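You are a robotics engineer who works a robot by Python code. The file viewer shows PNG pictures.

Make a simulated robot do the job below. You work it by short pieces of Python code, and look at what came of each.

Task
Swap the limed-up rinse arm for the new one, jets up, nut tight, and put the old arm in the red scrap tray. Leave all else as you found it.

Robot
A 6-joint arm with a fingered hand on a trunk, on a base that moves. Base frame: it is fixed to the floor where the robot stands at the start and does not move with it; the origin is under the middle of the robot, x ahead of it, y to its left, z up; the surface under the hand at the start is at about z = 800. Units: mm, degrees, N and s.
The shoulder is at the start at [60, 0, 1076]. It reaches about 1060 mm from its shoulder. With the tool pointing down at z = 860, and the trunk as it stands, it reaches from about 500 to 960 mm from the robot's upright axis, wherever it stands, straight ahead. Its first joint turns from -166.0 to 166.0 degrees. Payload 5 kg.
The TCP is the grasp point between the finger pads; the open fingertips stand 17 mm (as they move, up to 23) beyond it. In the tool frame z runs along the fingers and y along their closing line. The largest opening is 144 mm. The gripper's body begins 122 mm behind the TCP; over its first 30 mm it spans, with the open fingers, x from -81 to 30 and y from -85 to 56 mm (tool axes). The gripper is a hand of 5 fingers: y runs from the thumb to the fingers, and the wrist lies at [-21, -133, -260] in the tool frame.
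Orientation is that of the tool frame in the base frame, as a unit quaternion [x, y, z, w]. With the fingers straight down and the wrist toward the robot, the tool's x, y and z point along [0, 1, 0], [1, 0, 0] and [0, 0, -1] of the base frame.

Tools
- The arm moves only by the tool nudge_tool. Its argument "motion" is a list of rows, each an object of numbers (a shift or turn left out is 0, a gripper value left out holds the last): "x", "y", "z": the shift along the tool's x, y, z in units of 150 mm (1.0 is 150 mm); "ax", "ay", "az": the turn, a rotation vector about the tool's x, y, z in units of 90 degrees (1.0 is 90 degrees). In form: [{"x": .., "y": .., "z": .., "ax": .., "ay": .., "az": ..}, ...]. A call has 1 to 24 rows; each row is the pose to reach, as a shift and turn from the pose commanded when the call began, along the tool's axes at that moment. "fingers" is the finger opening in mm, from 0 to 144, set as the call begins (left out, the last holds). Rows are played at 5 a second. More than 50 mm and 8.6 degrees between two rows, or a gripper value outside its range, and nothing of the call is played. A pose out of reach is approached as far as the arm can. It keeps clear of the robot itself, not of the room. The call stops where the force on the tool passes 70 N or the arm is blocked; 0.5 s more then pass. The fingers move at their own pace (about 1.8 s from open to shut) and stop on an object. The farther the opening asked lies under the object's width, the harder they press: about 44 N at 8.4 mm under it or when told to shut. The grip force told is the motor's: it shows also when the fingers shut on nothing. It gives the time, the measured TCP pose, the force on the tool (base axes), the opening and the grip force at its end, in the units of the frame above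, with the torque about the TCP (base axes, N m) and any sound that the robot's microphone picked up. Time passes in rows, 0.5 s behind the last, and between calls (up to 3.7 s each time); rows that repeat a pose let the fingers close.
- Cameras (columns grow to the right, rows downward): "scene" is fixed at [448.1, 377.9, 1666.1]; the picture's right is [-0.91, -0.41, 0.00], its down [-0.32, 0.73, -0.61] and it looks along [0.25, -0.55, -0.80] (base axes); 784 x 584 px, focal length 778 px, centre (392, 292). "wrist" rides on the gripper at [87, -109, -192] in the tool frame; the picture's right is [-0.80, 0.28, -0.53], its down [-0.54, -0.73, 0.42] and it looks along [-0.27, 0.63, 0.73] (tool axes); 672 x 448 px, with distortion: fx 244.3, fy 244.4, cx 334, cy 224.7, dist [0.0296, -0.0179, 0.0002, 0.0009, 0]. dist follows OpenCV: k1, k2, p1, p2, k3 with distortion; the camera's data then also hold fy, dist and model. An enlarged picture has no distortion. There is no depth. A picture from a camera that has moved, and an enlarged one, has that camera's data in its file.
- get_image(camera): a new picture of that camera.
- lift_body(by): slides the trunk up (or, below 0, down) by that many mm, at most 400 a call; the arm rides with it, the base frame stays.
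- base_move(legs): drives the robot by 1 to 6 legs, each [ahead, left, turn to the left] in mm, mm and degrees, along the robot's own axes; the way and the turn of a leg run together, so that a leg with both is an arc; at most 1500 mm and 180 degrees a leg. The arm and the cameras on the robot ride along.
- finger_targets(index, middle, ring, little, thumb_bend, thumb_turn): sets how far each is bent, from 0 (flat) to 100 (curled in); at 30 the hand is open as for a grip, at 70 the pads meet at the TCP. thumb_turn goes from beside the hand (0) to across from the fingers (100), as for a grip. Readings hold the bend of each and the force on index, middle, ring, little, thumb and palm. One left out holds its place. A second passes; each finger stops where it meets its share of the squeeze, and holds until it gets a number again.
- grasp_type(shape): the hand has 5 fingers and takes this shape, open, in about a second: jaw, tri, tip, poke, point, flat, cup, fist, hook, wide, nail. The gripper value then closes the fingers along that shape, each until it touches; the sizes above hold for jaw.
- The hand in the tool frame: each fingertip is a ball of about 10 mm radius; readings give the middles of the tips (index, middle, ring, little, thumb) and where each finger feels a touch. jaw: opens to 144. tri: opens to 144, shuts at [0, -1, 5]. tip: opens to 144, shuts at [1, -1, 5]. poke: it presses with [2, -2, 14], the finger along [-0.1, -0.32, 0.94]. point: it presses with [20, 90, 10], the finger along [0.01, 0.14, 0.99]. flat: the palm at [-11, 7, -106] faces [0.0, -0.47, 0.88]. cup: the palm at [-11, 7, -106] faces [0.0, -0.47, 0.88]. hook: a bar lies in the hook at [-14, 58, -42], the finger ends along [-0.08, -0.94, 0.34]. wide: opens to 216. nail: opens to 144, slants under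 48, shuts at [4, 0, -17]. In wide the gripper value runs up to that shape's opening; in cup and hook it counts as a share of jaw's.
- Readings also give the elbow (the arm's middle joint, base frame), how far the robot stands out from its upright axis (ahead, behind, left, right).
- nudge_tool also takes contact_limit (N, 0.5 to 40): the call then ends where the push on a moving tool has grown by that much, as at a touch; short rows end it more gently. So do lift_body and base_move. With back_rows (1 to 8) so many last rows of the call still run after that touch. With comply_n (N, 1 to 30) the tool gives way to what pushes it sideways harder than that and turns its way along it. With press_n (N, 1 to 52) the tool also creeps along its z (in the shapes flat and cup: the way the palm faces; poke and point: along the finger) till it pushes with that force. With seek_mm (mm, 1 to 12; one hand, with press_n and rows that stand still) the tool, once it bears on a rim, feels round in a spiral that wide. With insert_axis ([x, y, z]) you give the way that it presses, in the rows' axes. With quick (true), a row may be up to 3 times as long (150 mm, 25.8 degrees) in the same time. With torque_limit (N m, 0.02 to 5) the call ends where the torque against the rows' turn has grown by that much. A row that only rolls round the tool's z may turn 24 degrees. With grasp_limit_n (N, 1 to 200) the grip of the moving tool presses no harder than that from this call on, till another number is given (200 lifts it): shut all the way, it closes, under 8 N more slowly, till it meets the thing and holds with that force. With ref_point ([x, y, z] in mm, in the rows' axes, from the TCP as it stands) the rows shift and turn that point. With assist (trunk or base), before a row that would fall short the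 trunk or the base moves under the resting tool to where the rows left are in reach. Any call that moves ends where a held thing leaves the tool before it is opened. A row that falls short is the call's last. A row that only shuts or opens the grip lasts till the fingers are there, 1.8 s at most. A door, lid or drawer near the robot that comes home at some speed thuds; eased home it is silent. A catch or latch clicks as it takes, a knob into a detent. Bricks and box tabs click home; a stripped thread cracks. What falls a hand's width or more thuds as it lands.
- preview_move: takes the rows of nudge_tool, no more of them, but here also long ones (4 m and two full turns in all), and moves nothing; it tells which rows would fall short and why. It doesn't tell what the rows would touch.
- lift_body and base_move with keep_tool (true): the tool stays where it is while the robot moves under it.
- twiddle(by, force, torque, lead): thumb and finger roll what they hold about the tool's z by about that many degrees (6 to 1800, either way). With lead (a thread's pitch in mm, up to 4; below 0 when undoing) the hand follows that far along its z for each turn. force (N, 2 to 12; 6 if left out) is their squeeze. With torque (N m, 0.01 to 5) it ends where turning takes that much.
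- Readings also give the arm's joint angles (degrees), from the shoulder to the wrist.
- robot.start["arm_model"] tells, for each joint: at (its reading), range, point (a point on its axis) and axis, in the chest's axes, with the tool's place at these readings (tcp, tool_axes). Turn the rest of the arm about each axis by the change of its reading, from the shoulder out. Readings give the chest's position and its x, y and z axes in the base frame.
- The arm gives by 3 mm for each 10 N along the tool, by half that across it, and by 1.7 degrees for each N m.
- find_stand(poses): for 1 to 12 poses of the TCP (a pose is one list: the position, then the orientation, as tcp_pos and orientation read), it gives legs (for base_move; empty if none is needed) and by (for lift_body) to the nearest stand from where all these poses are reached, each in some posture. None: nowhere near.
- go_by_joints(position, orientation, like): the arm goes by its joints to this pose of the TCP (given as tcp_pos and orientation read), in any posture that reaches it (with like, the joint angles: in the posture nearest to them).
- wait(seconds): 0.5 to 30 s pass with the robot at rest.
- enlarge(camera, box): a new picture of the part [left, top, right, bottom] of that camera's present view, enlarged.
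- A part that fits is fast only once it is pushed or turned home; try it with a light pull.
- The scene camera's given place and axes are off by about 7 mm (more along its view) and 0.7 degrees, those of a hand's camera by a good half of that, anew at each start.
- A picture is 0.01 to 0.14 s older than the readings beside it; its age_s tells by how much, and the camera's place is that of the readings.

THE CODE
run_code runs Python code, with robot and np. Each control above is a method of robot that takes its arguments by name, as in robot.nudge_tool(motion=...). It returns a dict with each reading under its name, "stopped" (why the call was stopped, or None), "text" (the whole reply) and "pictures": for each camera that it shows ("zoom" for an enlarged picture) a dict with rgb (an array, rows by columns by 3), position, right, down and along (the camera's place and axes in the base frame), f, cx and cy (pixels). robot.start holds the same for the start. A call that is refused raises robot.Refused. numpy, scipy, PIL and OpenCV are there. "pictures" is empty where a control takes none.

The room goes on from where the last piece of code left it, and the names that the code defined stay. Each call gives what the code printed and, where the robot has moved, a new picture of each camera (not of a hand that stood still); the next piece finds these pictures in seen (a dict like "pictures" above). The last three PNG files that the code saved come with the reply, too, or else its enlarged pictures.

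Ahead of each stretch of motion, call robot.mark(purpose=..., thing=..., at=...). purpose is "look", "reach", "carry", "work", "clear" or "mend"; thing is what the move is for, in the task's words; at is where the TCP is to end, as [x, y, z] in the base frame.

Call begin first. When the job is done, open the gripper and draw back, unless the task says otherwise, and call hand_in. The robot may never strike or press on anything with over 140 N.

Request:
begin()

```text
The code runs in /workdir/runs/start0.
clock: 0.0
tcp_pos: [383.6, -334.6, 1041.2]
orientation: [0.707, 0.707, 0.0, 0.0]
ft_force: [-0.6, 0.1, 0.4]
ft_torque: [0.05, 0.01, 0.02]
grip_width: 143.5
grasp_force: 0.1
shape: jaw
bend: [30.0, 30.0, 30.0, 30.0, 30.0, 97.0]
finger forces: [0.0, 0.0, 0.0, 0.0, 0.0, 0.1]
fingertips: [[8.9, 80.1, 5.5], [-15.7, 81.8, 6.2], [-38.7, 82.9, -0.3], [-60.7, 79.8, -25.9], [-0.4, -82.4, 2.8]]
joint angles: [61.7, -4.3, 0.0, 118.2, 23.6, 63.6, -100.0]
elbow: [65.9, -10.5, 1433.4]
trunk travel left (down, up): [-485.0, 105.0]
robot x, y, heading: [-0.1, 1.2, 0.1]
stands out: [492.0, 319.0, 319.0, 423.0]
chest position: [0.1, -1.0, 1075.2]
chest axes: [[1.0, 0.0, -0.0002], [0.0, 1.0, 0.0004], [0.0002, -0.0004, 1.0]]
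at 0 s; pictures: scene, wrist
```

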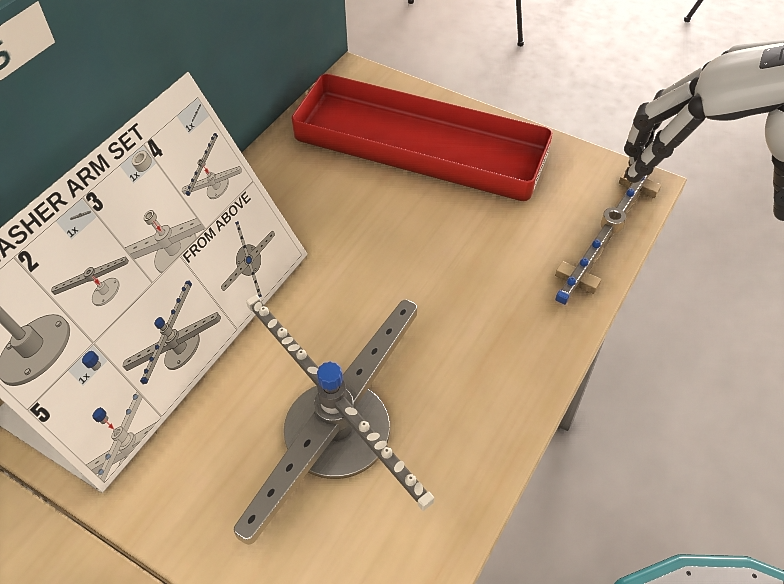

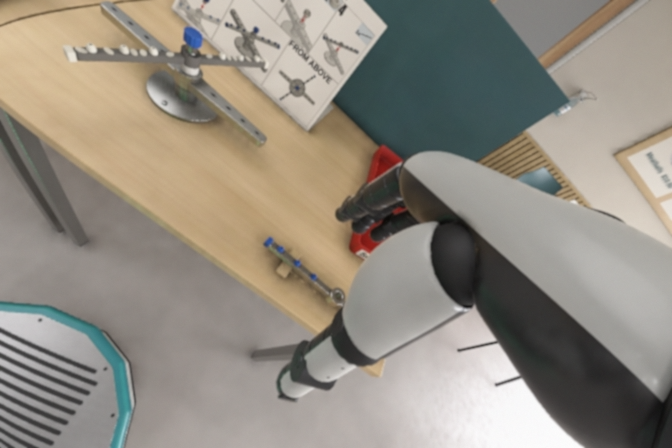

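```python
import numpy as np
from PIL import Image
print(robot.start.keys())
for k,v in robot.start.items():
    if k not in('pictures','text'): print(k,v)
for k,p in robot.start['pictures'].items():
    print(k,{a:b for a,b in p.items() if a!='rgb'})
r=robot.enlarge(camera='scene',box=[0,60,320,500])
print(r['text'])
r=robot.enlarge(camera='scene',box=[220,280,450,550])
r=robot.enlarge(camera='scene',box=[530,150,690,320])
```

```text
dict_keys(['stopped', 'text', 'clock', 'tcp_pos', 'orientation', 'ft_force', 'ft_torque', 'grip_width', 'grasp_force', 'shape', 'bend', 'finger forces', 'fingertips', 'joint angles', 'elbow', 'trunk travel left (down, up)', 'robot x, y, heading', 'stands out', 'chest position', 'chest axes', 'pictures', 'arm_model'])
stopped None
clock 0.0
tcp_pos [383.6, -334.6, 1041.2]
orientation [0.707, 0.707, 0.0, 0.0]
ft_force [-0.6, 0.1, 0.4]
ft_torque [0.05, 0.01, 0.02]
grip_width 143.5
grasp_force 0.1
shape jaw
bend [30.0, 30.0, 30.0, 30.0, 30.0, 97.0]
finger forces [0.0, 0.0, 0.0, 0.0, 0.0, 0.1]
fingertips [[8.9, 80.1, 5.5], [-15.7, 81.8, 6.2], [-38.7, 82.9, -0.3], [-60.7, 79.8, -25.9], [-0.4, -82.4, 2.8]]
joint angles [61.7, -4.3, 0.0, 118.2, 23.6, 63.6, -100.0]
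elbow [65.9, -10.5, 1433.4]
trunk travel left (down, up) [-485.0, 105.0]
robot x, y, heading [-0.1, 1.2, 0.1]
stands out [492.0, 319.0, 319.0, 423.0]
chest position [0.1, -1.0, 1075.2]
chest axes [[1.0, 0.0, -0.0002], [0.0, 1.0, 0.0004], [0.0002, -0.0004, 1.0]]
arm_model {'at': [61.73, -4.29, 0.0, 118.18, 23.55, 63.55, -99.98], 'range': [[-164.0, 164.0], [-84.0, 118.0], [0.0, 0.0], [2.0, 147.0], [-164.0, 164.0], [-164.0, 164.0], [-172.0, 172.0]], 'point': [[59.8, 0.4, -171.4], [59.8, 0.4, 0.3], [56.0, 7.5, 106.1], [65.7, -10.5, 355.9], [130.1, -130.2, 338.6], [250.9, -354.9, 225.7], [293.0, -354.9, 169.8]], 'axis': [[0.0002, -0.0004, -1.0], [0.8807, 0.4737, 0.0], [0.0, 0.0, 0.0], [0.8807, 0.4737, 0.0], [0.4332, -0.8054, -0.4047], [0.9821, -0.1501, 0.114], [0.6019, -0.0003, -0.7985]], 'slides': [False, False, False, False, False, False, False], 'tcp': [384.3, -333.7, -34.5], 'tool_axes': [[0.0, 1.0, -0.0004], [1.0, 0.0, 0.0002], [0.0002, -0.0004, -1.0]]}
scene {'position': array([ 448.1,  377.9, 1666.1]), 'right': array([-0.9134, -0.4072,  0.    ]), 'down': array([-0.3239,  0.7267, -0.6058]), 'along': array([ 0.2467, -0.5533, -0.7956]), 'f': 777.5, 'cx': 392.0, 'cy': 292.0, 'age_s': 0.028}
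wrist {'position': array([ 276.7, -246.8, 1232.5]), 'right': array([ 0.2838, -0.7964,  0.5342]), 'down': array([-0.7257, -0.5426, -0.4232]), 'along': array([ 0.6268, -0.2675, -0.7318]), 'f': 244.3, 'cx': 334.0, 'cy': 224.7, 'fy': 244.4, 'dist': array([ 0.0296, -0.0179,  0.0002,  0.0009,  0.    ]), 'model': 'radial', 'age_s': 0.038}
1.33 times; it has an f, cx and cy of its own
at 0 s; pictures: 002_zoom.png, 003_zoom.png, 004_zoom.png
```

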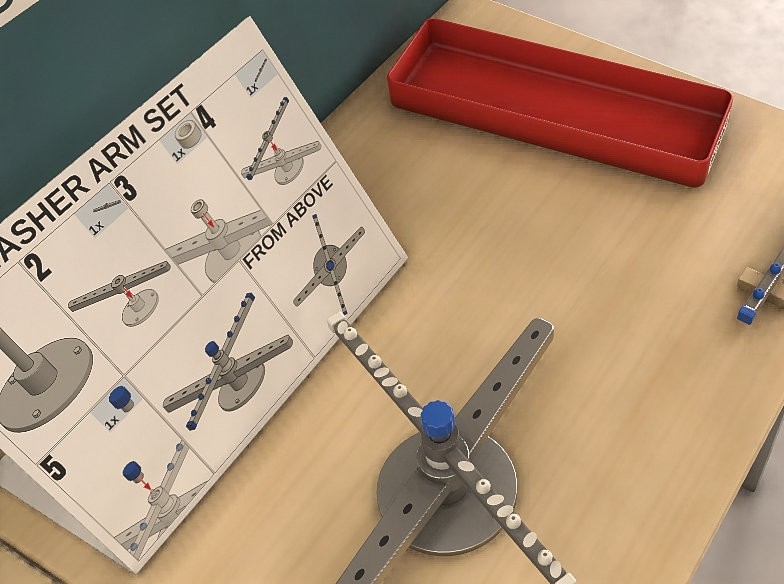

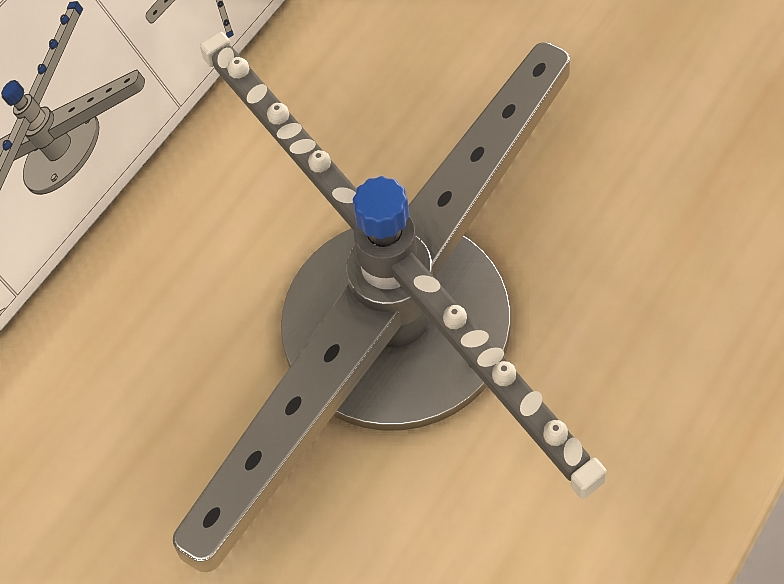

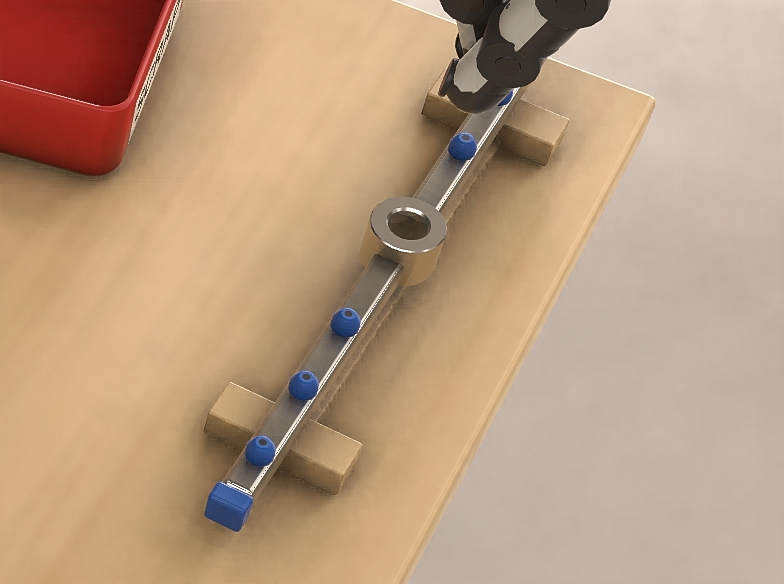

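```python
Z={}
Z['a']=robot.enlarge(camera='scene',box=[100,90,260,280])['pictures']['zoom']
Z['b']=robot.enlarge(camera='scene',box=[50,270,230,490])['pictures']['zoom']
Z['hub']=robot.enlarge(camera='scene',box=[270,350,400,447])['pictures']['zoom']
```

```text
at 0 s; pictures: 005_zoom.png, 006_zoom.png, 007_zoom.png
```

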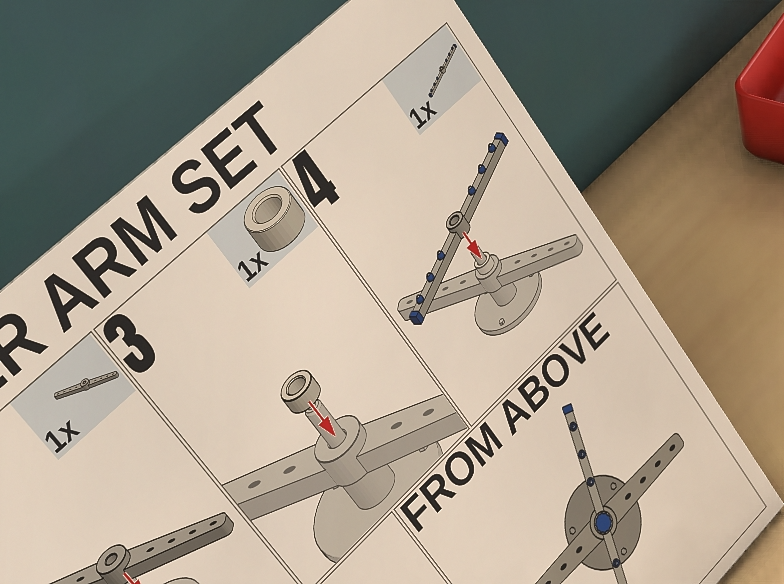

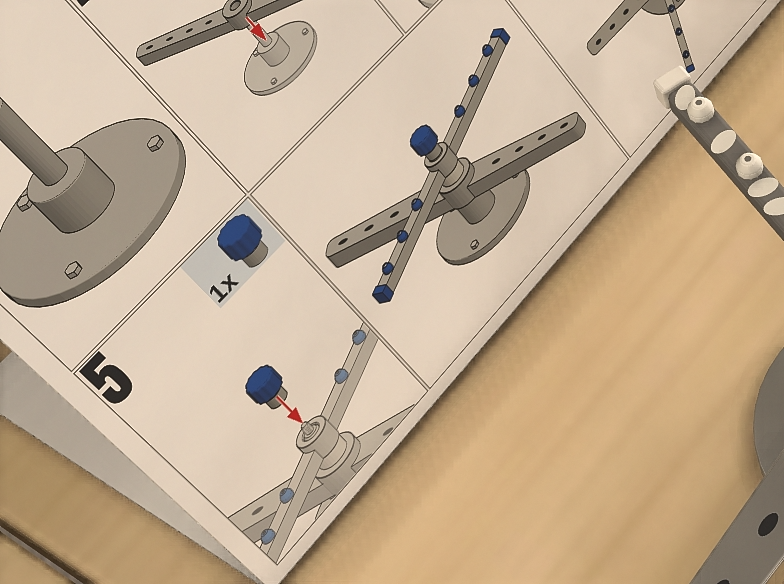

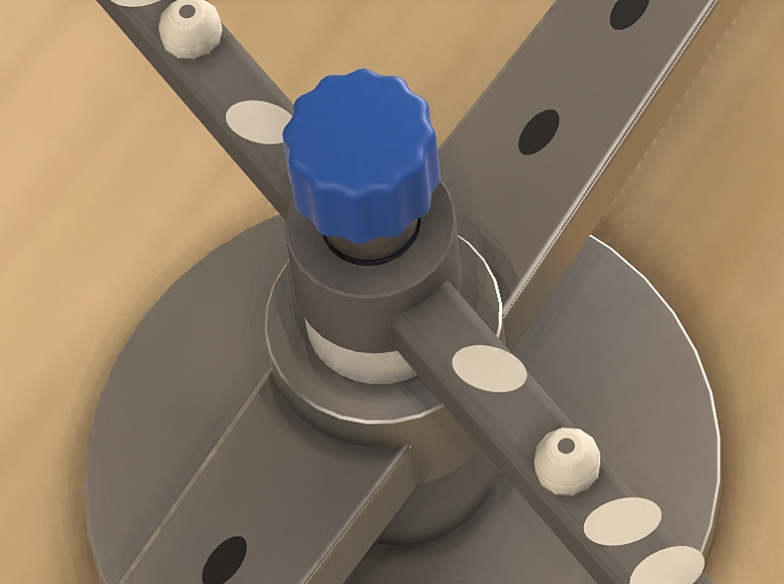

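```python
Z['w1']=robot.enlarge(camera='wrist',box=[50,0,290,160])['pictures']['zoom']
Z['w2']=robot.enlarge(camera='wrist',box=[135,15,247,125])['pictures']['zoom']
Z['w3']=robot.enlarge(camera='wrist',box=[240,220,380,330])['pictures']['zoom']
for k,p in Z.items(): print(k,{a:b for a,b in p.items() if a!='rgb'},p['rgb'].shape)
```

```text
a {'position': array([ 448.1,  377.9, 1666.1]), 'right': array([-0.9134, -0.4072,  0.    ]), 'down': array([-0.3239,  0.7267, -0.6058]), 'along': array([ 0.2467, -0.5533, -0.7956]), 'f': 2389.8, 'cx': 1043.6, 'cy': 620.9, 'age_s': 0.028} (584, 784, 3)
b {'position': array([ 448.1,  377.9, 1666.1]), 'right': array([-0.9134, -0.4072,  0.    ]), 'down': array([-0.3239,  0.7267, -0.6058]), 'along': array([ 0.2467, -0.5533, -0.7956]), 'f': 2063.9, 'cx': 1040.6, 'cy': 58.4, 'age_s': 0.028} (584, 784, 3)
hub {'position': array([ 448.1,  377.9, 1666.1]), 'right': array([-0.9134, -0.4072,  0.    ]), 'down': array([-0.3239,  0.7267, -0.6058]), 'along': array([ 0.2467, -0.5533, -0.7956]), 'f': 4681.1, 'cx': 735.2, 'cy': -349.2, 'age_s': 0.028} (584, 784, 3)
w1 {'position': array([ 276.7, -246.8, 1232.5]), 'right': array([ 0.2838, -0.7964,  0.5342]), 'down': array([-0.7257, -0.5426, -0.4232]), 'along': array([ 0.6268, -0.2675, -0.7318]), 'f': 651.4, 'cx': 785.9, 'cy': 618.9, 'age_s': 0.038} (448, 672, 3)
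w2 {'position': array([ 276.7, -246.8, 1232.5]), 'right': array([ 0.2838, -0.7964,  0.5342]), 'down': array([-0.7257, -0.5426, -0.4232]), 'along': array([ 0.6268, -0.2675, -0.7318]), 'f': 994.2, 'cx': 914.9, 'cy': 849.3, 'age_s': 0.038} (448, 672, 3)
w3 {'position': array([ 276.7, -246.8, 1232.5]), 'right': array([ 0.2838, -0.7964,  0.5342]), 'down': array([-0.7257, -0.5426, -0.4232]), 'along': array([ 0.6268, -0.2675, -0.7318]), 'f': 1000.5, 'cx': 433.7, 'cy': 19.1, 'age_s': 0.038} (448, 672, 3)
at 0 s; pictures: 008_zoom.png, 009_zoom.png, 010_zoom.png
```

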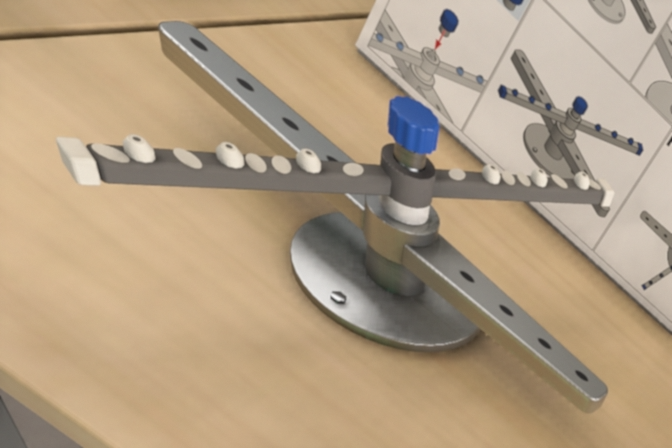

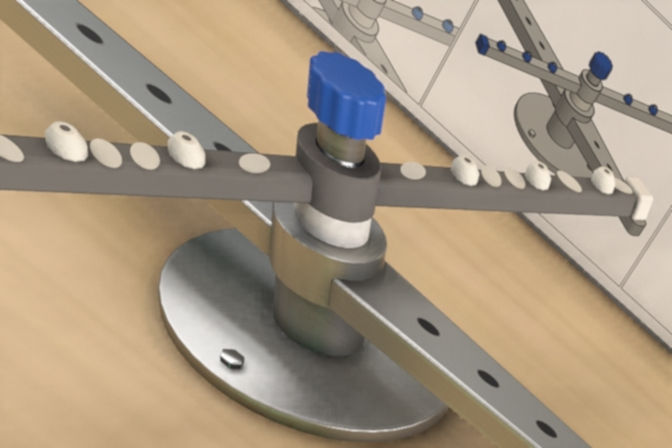

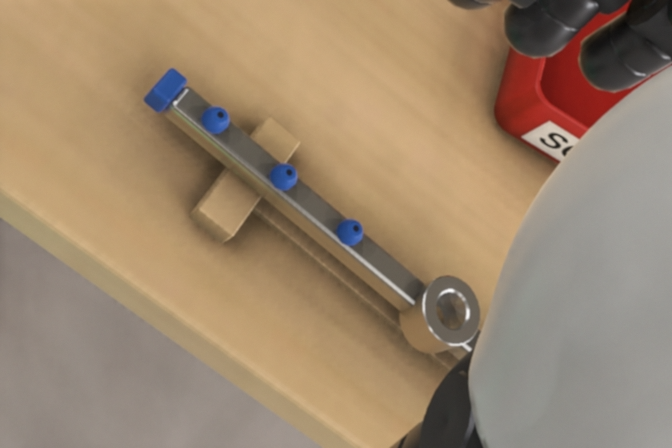

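```python
import cv2, os
from scipy.spatial.transform import Rotation as Rot
def ray(p,u,v):
    if 'dist' in p and p.get('dist') is not None:
        K=np.array([[p['f'],0,p['cx']],[0,p.get('fy',p['f']),p['cy']],[0,0,1]])
        x,y=cv2.undistortPoints(np.array([[[u,v]]],float),K,np.array(p['dist'])).ravel()
    else:
        x,y=(u-p['cx'])/p['f'],(v-p['cy'])/p['f']
    d=x*np.array(p['right'])+y*np.array(p['down'])+np.array(p['along'])
    return np.array(p['position'],float),d/np.linalg.norm(d)
def onz(p,u,v,z):
    o,d=ray(p,u,v); return o+d*(z-o[2])/d[2]
def tri(*obs):
    A=np.zeros((3,3));b=np.zeros(3);R=[ray(*o) for o in obs]
    for o,d in R:
        M=np.eye(3)-np.outer(d,d);A+=M;b+=M@o
    X=np.linalg.solve(A,b)
    return X,[round(float(np.linalg.norm(np.cross(X-o,d))),1) for o,d in R]
def proj(p,X):
    q=np.array(X,float)-np.array(p['position']);z=q@np.array(p['along'])
    x,y=q@np.array(p['right'])/z,q@np.array(p['down'])/z
    if p.get('dist') is not None:
        k1,k2,p1,p2,k3=p['dist'];r2=x*x+y*y;s=1+k1*r2+k2*r2*r2
        x,y=x*s+2*p1*x*y+p2*(r2+2*x*x),y*s+p1*(r2+2*y*y)+2*p2*x*y
    return np.array([p['cx']+p['f']*x,p['cy']+p.get('fy',p['f'])*y])
np.set_printoptions(precision=1,suppress=True)
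Z['s1']=robot.enlarge(camera='scene',box=[220,280,450,550])['pictures']['zoom']
Z['s2']=robot.enlarge(camera='scene',box=[530,150,690,320])['pictures']['zoom']
S0=robot.start['pictures']['scene'];W0=robot.start['pictures']['wrist']
s1,s2,hub,w1,w2,w3=[Z[k] for k in('s1','s2','hub','w1','w2','w3')]
pts={
'nuttop':((hub,360,133),(w2,346,76)),
'jetA1':((s1,455,313),(w1,306,154)),
'jetA2':((s1,504,369),(w1,229,149)),
'jetA3':((s1,556,428),(w1,135,143)),
'jetB1':((s1,319,156),(w1,490,168)),
'jetB2':((s1,277,108),(w1,539,173)),
'jetB3':((s1,237,62),(w1,582,176)),
'wh1':((s1,539,69),(w1,581,375)),
'wh2':((s1,509,111),(w1,544,343)),
'wh3':((s1,477,154),(w1,506,310)),
'wh4':((s1,445,199),(w1,467,276)),
'wl1':((s1,211,517),(w1,198,45)),
'wl2':((s1,253,460),(w1,245,84)),
'wl3':((s1,293,406),(w1,290,124)),
'nhub':((s2,409,224),(w3,451,310)),
'nj1':((s2,348,314),(w3,354,230)),
'nj2':((s2,306,377),(w3,288,173)),
'nj3':((s2,263,443),(w3,219,117)),
'blk_c1':((s2,362,443),(w3,194,208)),
'blk_c2':((s2,231,383),(w3,270,118)),
}
for k,o in pts.items(): print(k,*tri(*o))
print('table corner',tri((S0,686,177),(W0,381,375)))
```

```text
nuttop [691.    1.2 944.9] [2.4, 2.4]
jetA1 [638.1  28.5 912.1] [2.3, 2.3]
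jetA2 [603.6  46.  911.6] [2.5, 2.5]
jetA3 [567.9  64.1 911.2] [1.9, 1.9]
jetB1 [743.4 -25.9 912.6] [2.0, 2.0]
jetB2 [779.2 -44.5 911.8] [2.0, 2.0]
jetB3 [814.3 -62.5 912.1] [1.9, 1.9]
wh1 [ 671.1 -154.8  869.1] [1.8, 1.8]
wh2 [ 675.4 -121.   868.8] [2.2, 2.2]
wh3 [680.1 -87.2 868.5] [2.3, 2.3]
wh4 [684.2 -53.3 868.5] [2.7, 2.7]
wl1 [711.3 156.6 867.6] [2.9, 2.9]
wl2 [707.  122.7 868.4] [3.1, 3.1]
wl3 [702.6  88.9 867.7] [2.9, 2.9]
nhub [ 466.8 -445.2  849.9] [0.2, 0.2]
nj1 [ 477.2 -388.3  848.2] [0.3, 0.3]
nj2 [ 484.1 -349.5  848.2] [0.8, 0.8]
nj3 [ 490.6 -311.2  847. ] [0.9, 0.9]
blk_c1 [ 452.2 -321.9  848.6] [3.3, 3.3]
blk_c2 [ 508.4 -334.5  844.4] [2.5, 2.5]
table corner (array([ 387.1, -592.3,  824.4]), [0.9, 0.9])
at 0 s; pictures: 011_zoom.png, 012_zoom.png
```

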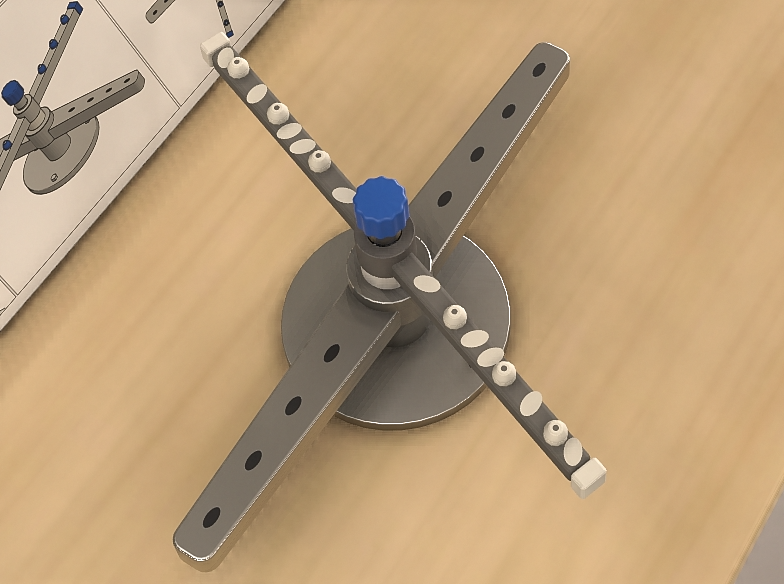

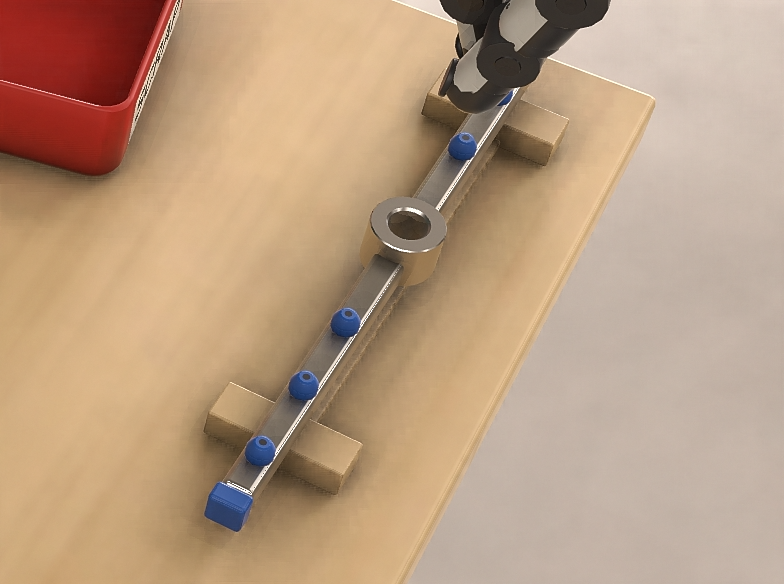

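```python
Z['tray']=robot.enlarge(camera='scene',box=[280,50,570,220])['pictures']['zoom']
Z['sheet']=robot.enlarge(camera='scene',box=[0,150,200,420])['pictures']['zoom']
Z['w4']=robot.enlarge(camera='wrist',box=[280,100,460,280])['pictures']['zoom']
```

```text
at 0 s; pictures: 013_zoom.png, 014_zoom.png, 015_zoom.png
```

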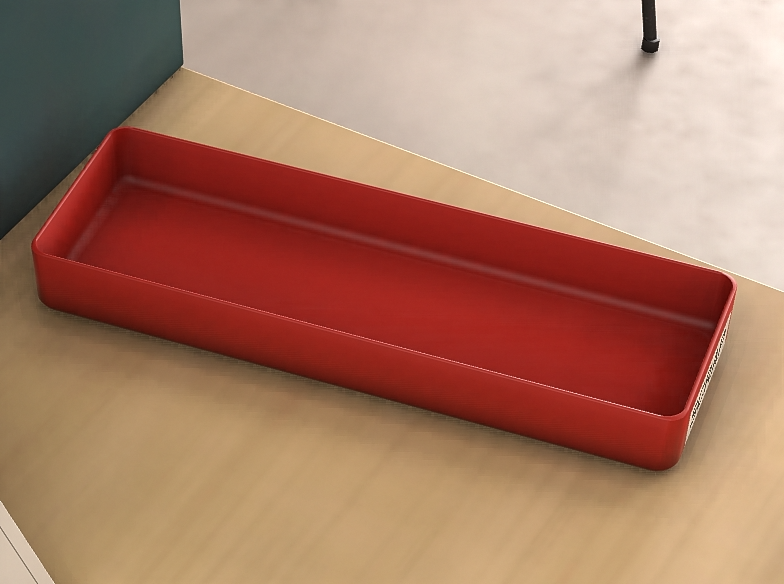

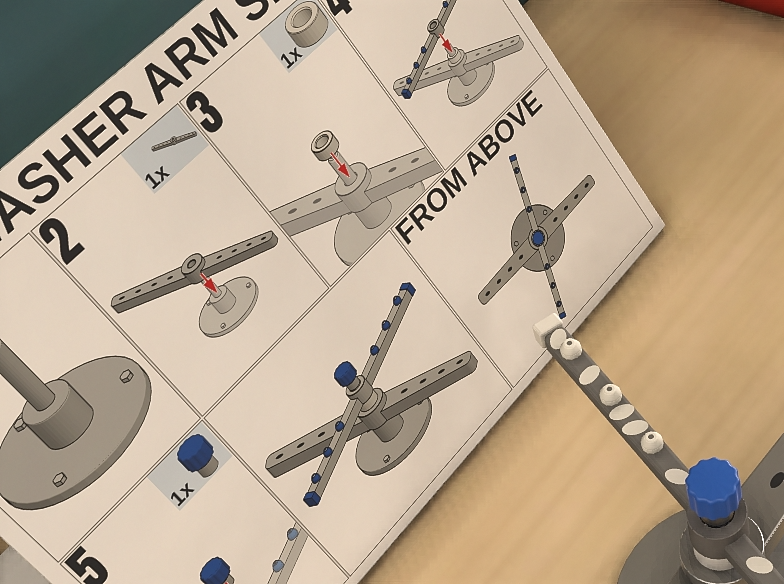

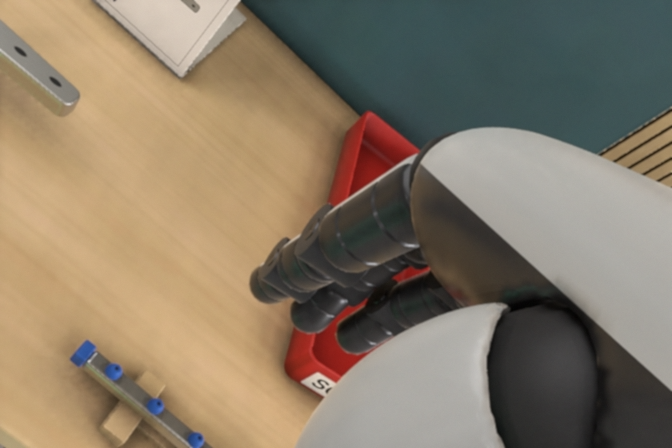

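```python
tr,sh,w4=Z['tray'],Z['sheet'],Z['w4']
print('sheet corner',tri((sh,664,225),(w4,180,77)))
print('tray rim far-left',tri((tr,33,247),(w4,368,113)))
print('tray rim near',tri((tr,680,417),(w3,541,87)))
print('tray bottom near',tri((tr,672,468),(w3,497,112)))
for z in (850,860):
    print(z,[onz(tr,u,v,z) for u,v in[(28,250),(117,124),(741,275),(683,422)]])
for z in(800,810):
    print('table',z,[onz(S0,u,v,z) for u,v in[(686,177),(348,51),(472,583),(308,256),(103,491)]])
# the sheet plane
print('sheet top corner',tri((S0,189,71),(W0,386,27)))
# wrist cam in tool frame
def Rof(q): return Rot.from_quat(q).as_matrix()
R0=Rof(robot.start['orientation']);P0=np.array(robot.start['tcp_pos'])
print(R0.T@(W0['position']-P0))
for t in robot.start['fingertips']:
    X=P0+R0@np.array(t);print(t,X,proj(w4,X),proj(W0,X),proj(S0,X),proj(s2,X))
def Qz(a):  # fingers down, tool y at heading a (deg)
    return (Rot.from_euler('z',a,degrees=True)*Rot.from_quat([0.70710678,0.70710678,0,0])).as_quat()
for name,p,a in[('nut',[691,1,940],30),('nut',[691,1,940],63),('hub',[691,1,905],63),('hubup',[691,1,980],63),('new',[467,-445,842],-10),('tray',[740,-440,825],100),('tray',[740,-440,825],-80),('tray',[740,-440,825],90)]:
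    r=robot.find_stand(poses=[list(map(float,p))+list(map(float,Qz(a)))]);print(name,a,r['text'])
```

```text
sheet corner (array([ 851.9, -228.2,  815.7]), [1.9, 1.9])
tray rim far-left (array([ 986. , -440.1,  852.8]), [0.8, 0.8])
tray rim near (array([ 594.8, -450.3,  863. ]), [1.4, 1.4])
tray bottom near (array([ 593.4, -448.4,  826.2]), [1.5, 1.5])
850 [array([ 988.7, -438.4,  850. ]), array([ 995. , -565.2,  850. ]), array([ 599.9, -587.7,  850. ]), array([ 593.8, -458.8,  850. ])]
860 [array([ 982.1, -428.4,  860. ]), array([ 988.3, -553.6,  860. ]), array([ 598. , -575.8,  860. ]), array([ 592. , -448.6,  860. ])]
table 800 [array([ 385.8, -621.6,  800. ]), array([1016.3, -698.6,  800. ]), array([474.8, 104.1, 800. ]), array([ 854.8, -234.8,  800. ]), array([906.6, 181.2, 800. ])]
table 810 [array([ 386.5, -610.1,  810. ]), array([1009.8, -686.2,  810. ]), array([474.5, 107.2, 810. ]), array([ 850.1, -227.7,  810. ]), array([901.4, 183.4, 810. ])]
sheet top corner (array([ 999.6, -246.8, 1071.3]), [0.8, 0.8])
[  87.8 -106.9 -191.3]
[8.9, 80.1, 5.5] [ 463.7 -325.7 1035.7] [270.3 289.1] [343.3 216.4] [628.6 175.2] [455.9  86.4]
[-15.7, 81.8, 6.2] [ 465.4 -350.3 1035. ] [311.1 315.8] [359.6 227.1] [632.  161.6] [467.7  39.9]
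[-38.7, 82.9, -0.3] [ 466.5 -373.3 1041.5] [356.9 334.4] [378.  234.5] [637.1 144.9] [485.  -17.4]
[-60.7, 79.8, -25.9] [ 463.4 -395.3 1067.1] [429.4 343.1] [407.1 238. ] [649.6 117.4] [ 528.  -112.1]
[-0.4, -82.4, 2.8] [ 301.2 -335.  1038.4] [157.5 689. ] [298.  377.6] [776.8 210.2] [965.1 206.8]
nut 30 legs: []
by: 0.0
nut 63 legs: []
by: 0.0
hub 63 legs: []
by: 0.0
hubup 63 legs: []
by: 100.0
new -10 legs: []
by: 0.0
tray 100 legs: [[225.0, -225.0, 0.0]]
by: 0.0
tray -80 legs: [[75.0, -75.0, 0.0]]
by: 0.0
tray 90 legs: [[225.0, -225.0, 0.0]]
by: 0.0
at 0 s; pictures: scene, wrist
```

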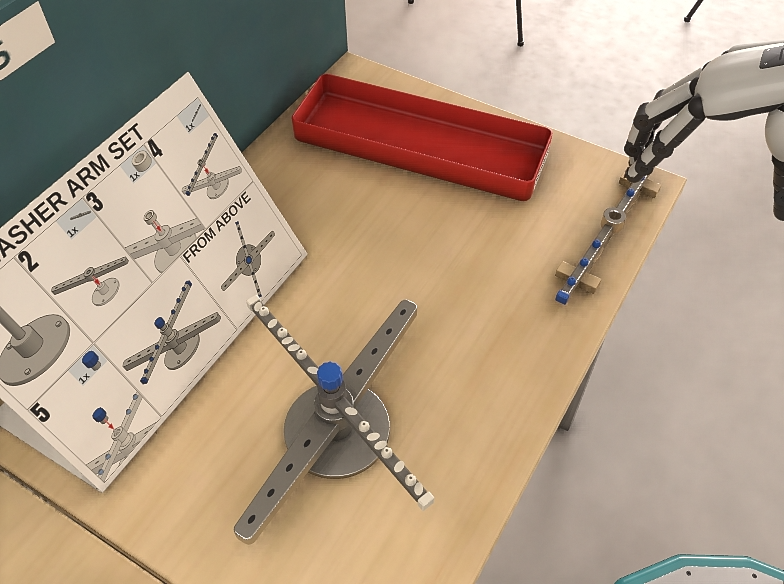

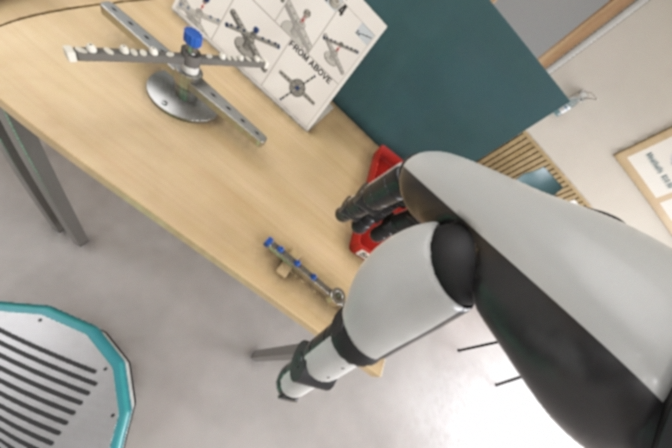

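```python
from scipy.optimize import least_squares
AM=robot.start['arm_model']
CH=np.array(robot.start['chest position'])
idx=[0,1,3,4,5,6]
def fk(q,full=False):
    R=np.eye(3);t=np.zeros(3);P=[]
    for i in range(7):
        p=np.array(AM['point'][i]);P.append(R@p+t+CH)
        if i==2: continue
        a=np.array(AM['axis'][i]);a=a/np.linalg.norm(a)
        Ri=Rot.from_rotvec(a*np.radians(q[i]-AM['at'][i])).as_matrix()
        t=R@(p-Ri@p)+t;R=R@Ri
    T=R@np.array(AM['tcp'])+t+CH;Rt=R@np.array(AM['tool_axes']).T
    return (T,Rt,P) if full else (T,Rt)
lo=np.array([AM['range'][i][0] for i in idx]);hi=np.array([AM['range'][i][1] for i in idx])
def ik(p,R,q0,dz=0):
    def mk(x):
        q=np.zeros(7);q[idx]=x;return q
    def f(x):
        T,Rt=fk(mk(x));return np.r_[T+[0,0,dz]-p,300*Rot.from_matrix(Rt@R.T).as_rotvec()]
    s=least_squares(f,np.clip(np.array(q0,float)[idx],lo+.01,hi-.01),bounds=(lo,hi))
    return mk(s.x),np.linalg.norm(s.fun)
def Rz(a,lean=0,ldir=0):
    # fingers down, tool y at heading a; fingers leaned by lean towards heading ldir
    ax=np.array([np.sin(np.radians(ldir)),-np.cos(np.radians(ldir)),0])
    return Rot.from_rotvec(ax*np.radians(lean)).as_matrix()@Rof(Qz(a))
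q0=np.array(AM['at'])
def chain(L,q=q0,dz=0):
    for name,p,R in L:
        T,Rt=fk(q);T=T+[0,0,dz];rv=Rot.from_matrix(R@Rt.T).as_rotvec();me=0
        for s in np.linspace(0,1,9)[1:]:
            q,e=ik(T+(np.array(p)-T)*s,Rot.from_rotvec(rv*s).as_matrix()@Rt,q,dz);me=max(me,e)
        print(f'{name:12s}',q,round(e,1),round(me,1))
    return q
for h in(0,-30,-60,-72,-117,30,63):
    print('h',h);chain([('above',[691,1,990],Rz(h)),('nut',[691,1,940],Rz(h)),('hub',[691,1,905],Rz(h))])
print();chain([('hub',[691,1,905],Rz(-72)),('up',[691,1,960],Rz(-72)),('mid',[691,-400,960],Rz(-50)),('tray up',[775,-500,900],Rz(-42)),('tray',[775,-500,825],Rz(-42))])
print();chain([('hub',[691,1,905],Rz(-117,20,-27)),('up',[691,1,960],Rz(-117,20,-27)),('mid',[691,-400,960],Rz(-95,20,-5)),('tray up',[775,-500,900],Rz(-87,20,3)),('tray',[775,-500,825],Rz(-87,20,3)),('newup',[467,-445,920],Rz(-10)),('new',[467,-445,842],Rz(-10))])
# rectify sheet
A=np.array([851.9,-228.2,815.7]);B=onz(S0,103,491,815.7);C=np.array([999.6,-246.8,1071.3])
e1=(A-B)/np.linalg.norm(A-B);e2=(A-C)-((A-C)@e1)*e1;e2/=np.linalg.norm(e2)
us,vs=np.meshgrid(np.linspace(-300,10,930),np.linspace(-200,5,615))
X=A+us[...,None]*e1+vs[...,None]*e2;q=X-sh['position'];z=q@sh['along']
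Image.fromarray(cv2.remap(sh['rgb'],(sh['cx']+sh['f']*(q@sh['right'])/z).astype('f4'),(sh['cy']+sh['f']*(q@sh['down'])/z).astype('f4'),cv2.INTER_CUBIC)).save('rect.png')
```

```text
h 0
above        [  2.3  13.2   0.  105.3  -3.9  28.5 -12.1] 0.0 0.0
nut          [  2.3  16.7   0.  108.2  -0.8  21.  -11.3] 0.0 0.0
hub          [  2.3  19.7   0.  109.7   1.9  15.8 -11.5] 0.0 0.0
h -30
above        [ -5.6  14.5   0.  103.4 -47.2  42.1  49.6] 0.0 0.0
nut          [ -5.6  18.    0.  106.4 -51.8  36.2  58.6] 0.0 0.0
hub          [ -5.6  21.    0.  107.8 -56.3  32.6  65.8] 0.0 0.0
h -60
above        [-11.   21.9   0.   93.3 -60.7  69.2  72.4] 0.0 0.0
nut          [-11.   25.    0.   96.2 -61.6  63.8  79.1] 0.0 0.0
hub          [-11.   27.7   0.   97.7 -62.8  60.3  83.8] 0.0 0.0
h -72
above        [-12.1  26.    0.   87.3 -63.1  80.6  77.1] 0.0 0.0
nut          [-12.1  28.9   0.   90.3 -62.9  75.   83.3] 0.0 0.0
hub          [-12.1  31.4   0.   91.8 -63.1  71.4  87.6] 0.0 0.0
h -117
above        [-10.9  44.6   0.   57.9 -73.3 125.9  83.9] 0.0 0.0
nut          [-10.9  46.4   0.   61.8 -68.3 118.   91.4] 0.0 0.0
hub          [-10.9  48.2   0.   63.7 -65.5 113.2  95.7] 0.0 0.0
h 30
above        [  9.   18.4   0.   98.3  25.1  45.5 -75. ] 0.0 0.0
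nut          [  9.   21.7   0.  101.2  32.   39.9 -80.1] 0.0 0.0
hub          [  9.   24.4   0.  102.6  37.6  36.3 -84.6] 0.0 0.0
h 63
above        [  12.2   29.3    0.    82.3   19.1   75.6 -113.2] 0.0 0.0
nut          [  12.2   32.1    0.    85.4   23.    70.2 -115.7] 0.0 0.0
hub          [  12.2   34.4    0.    86.9   25.8   66.7 -117.7] 0.0 0.0

hub          [-12.1  31.4   0.   91.8 -63.1  71.4  87.6] 0.0 0.0
up           [-12.1  27.7   0.   89.2 -62.9  77.2  80.8] 0.0 0.0
mid          [ 30.5  32.6   0.   81.6 -31.7  37.6  25.1] 0.0 0.0
tray up      [ 35.3  61.1   0.   41.7 -18.5  47.3  -2.3] 0.0 0.0
tray         [ 35.3  65.4   0.   44.3 -17.3  39.    1.4] 0.0 0.0

hub          [-15.9  38.4   0.   83.8 -67.4  92.  128.4] 0.0 0.0
up           [-15.9  34.7   0.   81.7 -69.2  98.  122.1] 0.0 0.0
mid          [ 25.7  30.7   0.   88.  -59.1  46.   95.6] 0.0 0.0
tray up      [ 31.8  54.1   0.   57.5 -45.6  42.4  73.3] 0.0 0.0
tray         [ 31.8  59.6   0.   58.5 -49.9  36.3  82.1] 0.0 0.0
newup        [ 58.4  21.3   0.  104.9  36.5  43.5 -94.4] 0.0 0.0
new          [  58.4   28.6    0.   106.9   49.1   36.9 -105.7] 0.0 0.0
at 0 s; pictures: rect.png
```

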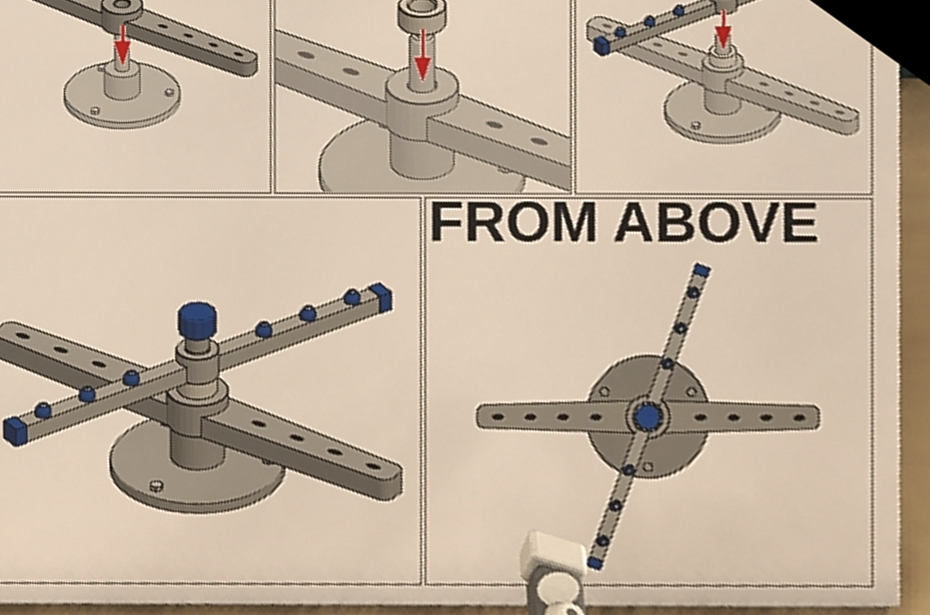

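```python
from scipy.interpolate import PchipInterpolator
ST={'P':np.array(robot.start['tcp_pos'],float),'R':Rz(0),'last':robot.start}
LOG=[]
def show(r):
    ST['last']=r;LOG.append(r)
    R=Rof(r['orientation'])
    print('t',r['clock'],'stop',r['stopped'],'| tcp',r['tcp_pos'],'head %.1f'%np.degrees(np.arctan2(R[1,1],R[0,1])),'tilt',np.round(R[:2,2]*57.3,1),'| F',r['ft_force'],'T',r['ft_torque'],'| w',r['grip_width'],'gf',r['grasp_force'],'ff',r['finger forces'])
    return r
def sync(r=None):
    r=r or ST['last'];ST['P']=np.array(r['tcp_pos'],float);ST['R']=Rof(r['orientation'])
def torows(path):
    out=[]
    for p,R in path:
        s=ST['R'].T@(np.array(p,float)-ST['P'])/150;a=Rot.from_matrix(ST['R'].T@R).as_rotvec()/(np.pi/2)
        out.append(dict(zip(('x','y','z','ax','ay','az'),map(float,np.r_[s,a]))))
    return out
def plan(way,v=38,w=7,nmin=2):
    W=[(ST['P'],ST['R'])]+[(np.array(p,float),R) for p,R in way]
    ps=np.array([p for p,R in W]);rv=np.array([Rot.from_matrix(R@ST['R'].T).as_rotvec() for p,R in W])
    c=np.r_[0,np.cumsum([max(np.linalg.norm(ps[i+1]-ps[i])/v,np.degrees(np.linalg.norm(rv[i+1]-rv[i]))/w,.05) for i in range(len(W)-1)])]
    fp,fr=PchipInterpolator(c,ps),PchipInterpolator(c,rv)
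    for n in range(max(nmin,int(np.ceil(c[-1]))),60):
        k=np.arange(n)+.5;sp=np.minimum(1,np.minimum(k,n-k)/2.0);s=np.cumsum(sp)/sp.sum()*c[-1]
        path=[(fp(x),Rot.from_rotvec(fr(x)).as_matrix()@ST['R']) for x in np.clip(s,0,c[-1])]
        A=[W[0]]+path
        dp=max(np.linalg.norm(A[i+1][0]-A[i][0]) for i in range(n));da=max(np.degrees(Rot.from_matrix(A[i+1][1]@A[i][1].T).magnitude()) for i in range(n))
        if dp<=min(49,v*1.15) and da<=min(8.4,w*1.15): return path
def play(path,**kw):
    r=robot.nudge_tool(motion=torows(path),**kw);show(r)
    if r['stopped'] or any(k in kw for k in('press_n','comply_n')): sync(r);print(r['text'])
    else: ST['P'],ST['R']=np.array(path[-1][0],float),path[-1][1]
    return r
def go(way,v=38,w=7,nmin=2,hold=0,**kw):
    path=plan(way,v,w,nmin);path=path+[path[-1]]*hold
    assert len(path)<=24,len(path)
    return play(path,**kw)
def prev(way):
    print(robot.preview_move(motion=torows(way))['text'])
prev([([691,1,1000],Rz(10)),([691,1,940],Rz(10)),([691,1,980],Rz(10)),([570,-120,960],Rz(10)),([570,-120,825],Rz(10))])
chain([('a',[691,1,1000],Rz(10)),('n',[691,1,940],Rz(10)),('p',[570,-120,825],Rz(10))])
prev([([691,1,1000],Rz(0)),([691,1,980],Rz(-60)),([691,1,980],Rz(-117)),([691,1,900],Rz(-117)),([691,1,960],Rz(-117)),([691,-400,960],Rz(-95)),([775,-500,900],Rz(-87)),([775,-500,825],Rz(-87))])
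prev([([691,1,1000],Rz(0)),([691,1,980],Rz(-72)),([691,1,900],Rz(-72)),([691,1,960],Rz(-72)),([691,-400,960],Rz(-50)),([775,-500,900],Rz(-42)),([775,-500,825],Rz(-42))])
prev([([467,-445,920],Rz(-10)),([467,-445,830],Rz(-10)),([467,-445,960],Rz(-10)),([600,-200,980],Rz(30)),([691,1,970],Rz(63)),([691,1,900],Rz(63)),([691,1,990],Rz(63))])
robot.mark(purpose='reach',thing='nut',at=[691,1,942])
r=show(robot.grasp_type(shape='tip'));print(r['text'])
r=go([([590,-110,1020],Rz(7))],fingers=64)
print(r['fingertips'])
V1=r['pictures']['wrist']
```

```text
every row is in reach
fingertips at the last pose, as now bent (base frame): [[649.0, -97.0, 820.0], [654.0, -121.0, 819.0], [659.0, -143.0, 825.0], [660.0, -166.0, 851.0], [489.0, -134.0, 822.0]]
a            [  4.8  13.6   0.  103.1  10.5  33.  -37.1] 0.0 0.0
n            [  4.8  17.7   0.  106.8  19.   24.6 -41.8] 0.0 0.0
p            [  23.2   18.4    0.   126.6   76.5   22.5 -114.9] 0.0 0.0
would fall short: row 7, 8 (row 7: the arm is stretched; short by 23.0 mm and 1.0 degrees; no clear posture reaches the last pose from here; it does with the base 100.0 mm ahead and 0.0 to the left; it does with the tool turned by [2.0, -30.0, 0.0] degrees about the base axes; with assist the robot looks for a place from which the rows are in reach)
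fingertips at the last pose, as now bent (base frame): [[789.0, -580.0, 820.0], [764.0, -582.0, 819.0], [741.0, -584.0, 825.0], [719.0, -583.0, 851.0], [772.0, -417.0, 822.0]]
every row is in reach
fingertips at the last pose, as now bent (base frame): [[842.0, -547.0, 820.0], [826.0, -566.0, 819.0], [811.0, -584.0, 825.0], [794.0, -598.0, 851.0], [714.0, -444.0, 822.0]]
every row is in reach
fingertips at the last pose, as now bent (base frame): [[721.0, 78.0, 985.0], [743.0, 67.0, 984.0], [764.0, 58.0, 990.0], [783.0, 45.0, 1016.0], [654.0, -72.0, 987.0]]
t 0.9 stop None | tcp [383.4, -334.6, 1041.5] head 0.0 tilt [0. 0.] | F [-0.8, 0.2, 0.6] T [-0.04, 0.01, 0.01] | w 139.7 gf 0.1 ff [0.1, 0.0, 0.1, 0.1, 0.1, 0.0]
clock: 0.9
tcp_pos: [383.4, -334.6, 1041.5]
orientation: [0.707, 0.707, 0.0, 0.0]
ft_force: [-0.8, 0.2, 0.6]
ft_torque: [-0.04, 0.01, 0.01]
grip_width: 139.7
grasp_force: 0.1
shape: tip
bend: [32.0, 90.0, 92.0, 92.0, 31.0, 97.0]
finger forces: [0.1, 0.0, 0.1, 0.1, 0.1, 0.0]
fingertips: [[0.5, 75.8, 6.5], [-13.4, -4.8, -61.0], [-36.0, -10.3, -71.0], [-51.8, -12.0, -79.3], [-0.4, -82.4, 2.8]]
joint angles: [61.7, -4.4, 0.0, 118.2, 23.6, 63.5, -99.9]
elbow: [65.9, -10.5, 1433.4]
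trunk travel left (down, up): [-485.0, 105.0]
robot x, y, heading: [-0.1, 1.2, 0.1]
stands out: [474.0, 319.0, 319.0, 423.0]
chest position: [0.0, -1.0, 1075.2]
chest axes: [[1.0, 0.0, -0.0001], [0.0, 1.0, 0.0004], [0.0001, -0.0004, 1.0]]
t 3.9 stop None | tcp [590.7, -109.0, 1019.9] head 6.8 tilt [0.1 0.2] | F [0.5, 0.0, 0.7] T [0.04, 0.0, -0.01] | w 63.4 gf 0.0 ff [0.0, 0.1, 0.0, 0.1, 0.0, 0.1]
[[-0.5, 41.8, 4.9], [-12.7, -5.2, -66.8], [-34.8, -9.5, -78.1], [-51.5, -11.0, -88.0], [-0.2, -43.5, 3.7]]
Traceback (most recent call last):
  File "code8", line 49, in <module>
    V1=r['pictures']['wrist']
       ~~~~~~~~~~~~~^^^^^^^^^
KeyError: 'wrist'
at 4 s; pictures: scene, wrist
```

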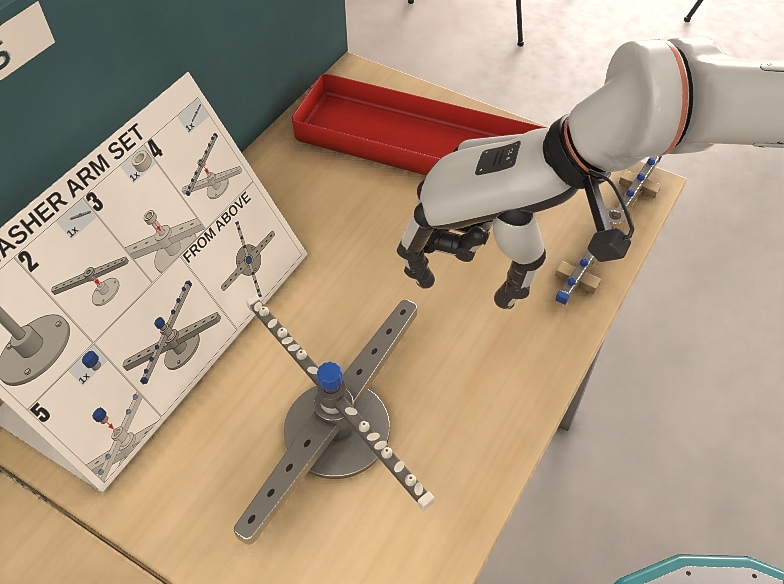

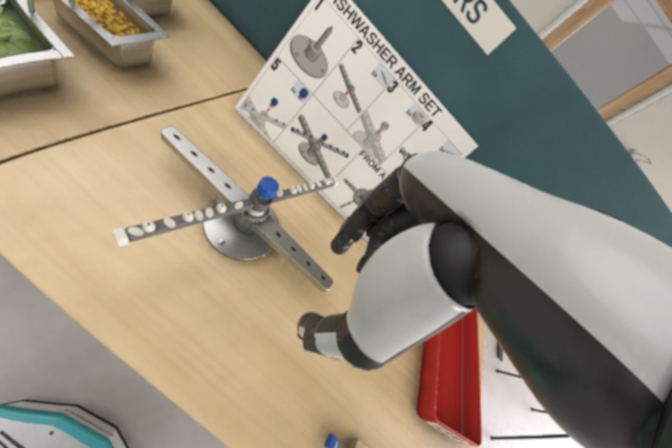

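```python
V1=seen['wrist'];r1=ST['last']
Z['v1a']=robot.enlarge(camera='wrist',box=[105,115,345,295])['pictures']['zoom']
Z['v1b']=robot.enlarge(camera='wrist',box=[250,215,420,365])['pictures']['zoom']
Z['s3']=robot.enlarge(camera='scene',box=[390,210,550,330])['pictures']['zoom']
R1=Rof(r1['orientation']);P1=np.array(r1['tcp_pos'])
for i in(0,4):
    X=P1+R1@np.array(r1['fingertips'][i]);print(X,proj(Z['v1b'],X),proj(Z['s3'],X))
for k,o in pts.items():
    print(k,proj(Z['v1a'],tri(*o)[0]))
```

```text
[ 632.3 -104.5 1015.1] [358.9  84.9] [141. 327.]
[ 547.5 -114.3 1016.1] [279.9 318.4] [522.  416.9]
nuttop [446.7 171.1]
jetA1 [325.8 227.4]
jetA2 [244.9 248.5]
jetA3 [144.6 274.3]
jetB1 [508.2 181.9]
jetB2 [554.1 171.2]
jetB3 [594.1 161. ]
wh1 [582.2 406.4]
wh2 [545. 371.]
wh3 [507.4 334.5]
wh4 [468.9 297.9]
wl1 [215.3  54.8]
wl2 [258.3  95.3]
wl3 [300.1 136.3]
nhub [ 818.9 1019.9]
nj1 [746.9 949.4]
nj2 [698.7 901.9]
nj3 [648.8 854.4]
blk_c1 [640.9 963.5]
blk_c2 [686.9 831.3]
at 4 s; pictures: 032_zoom.png, 033_zoom.png, 034_zoom.png
```

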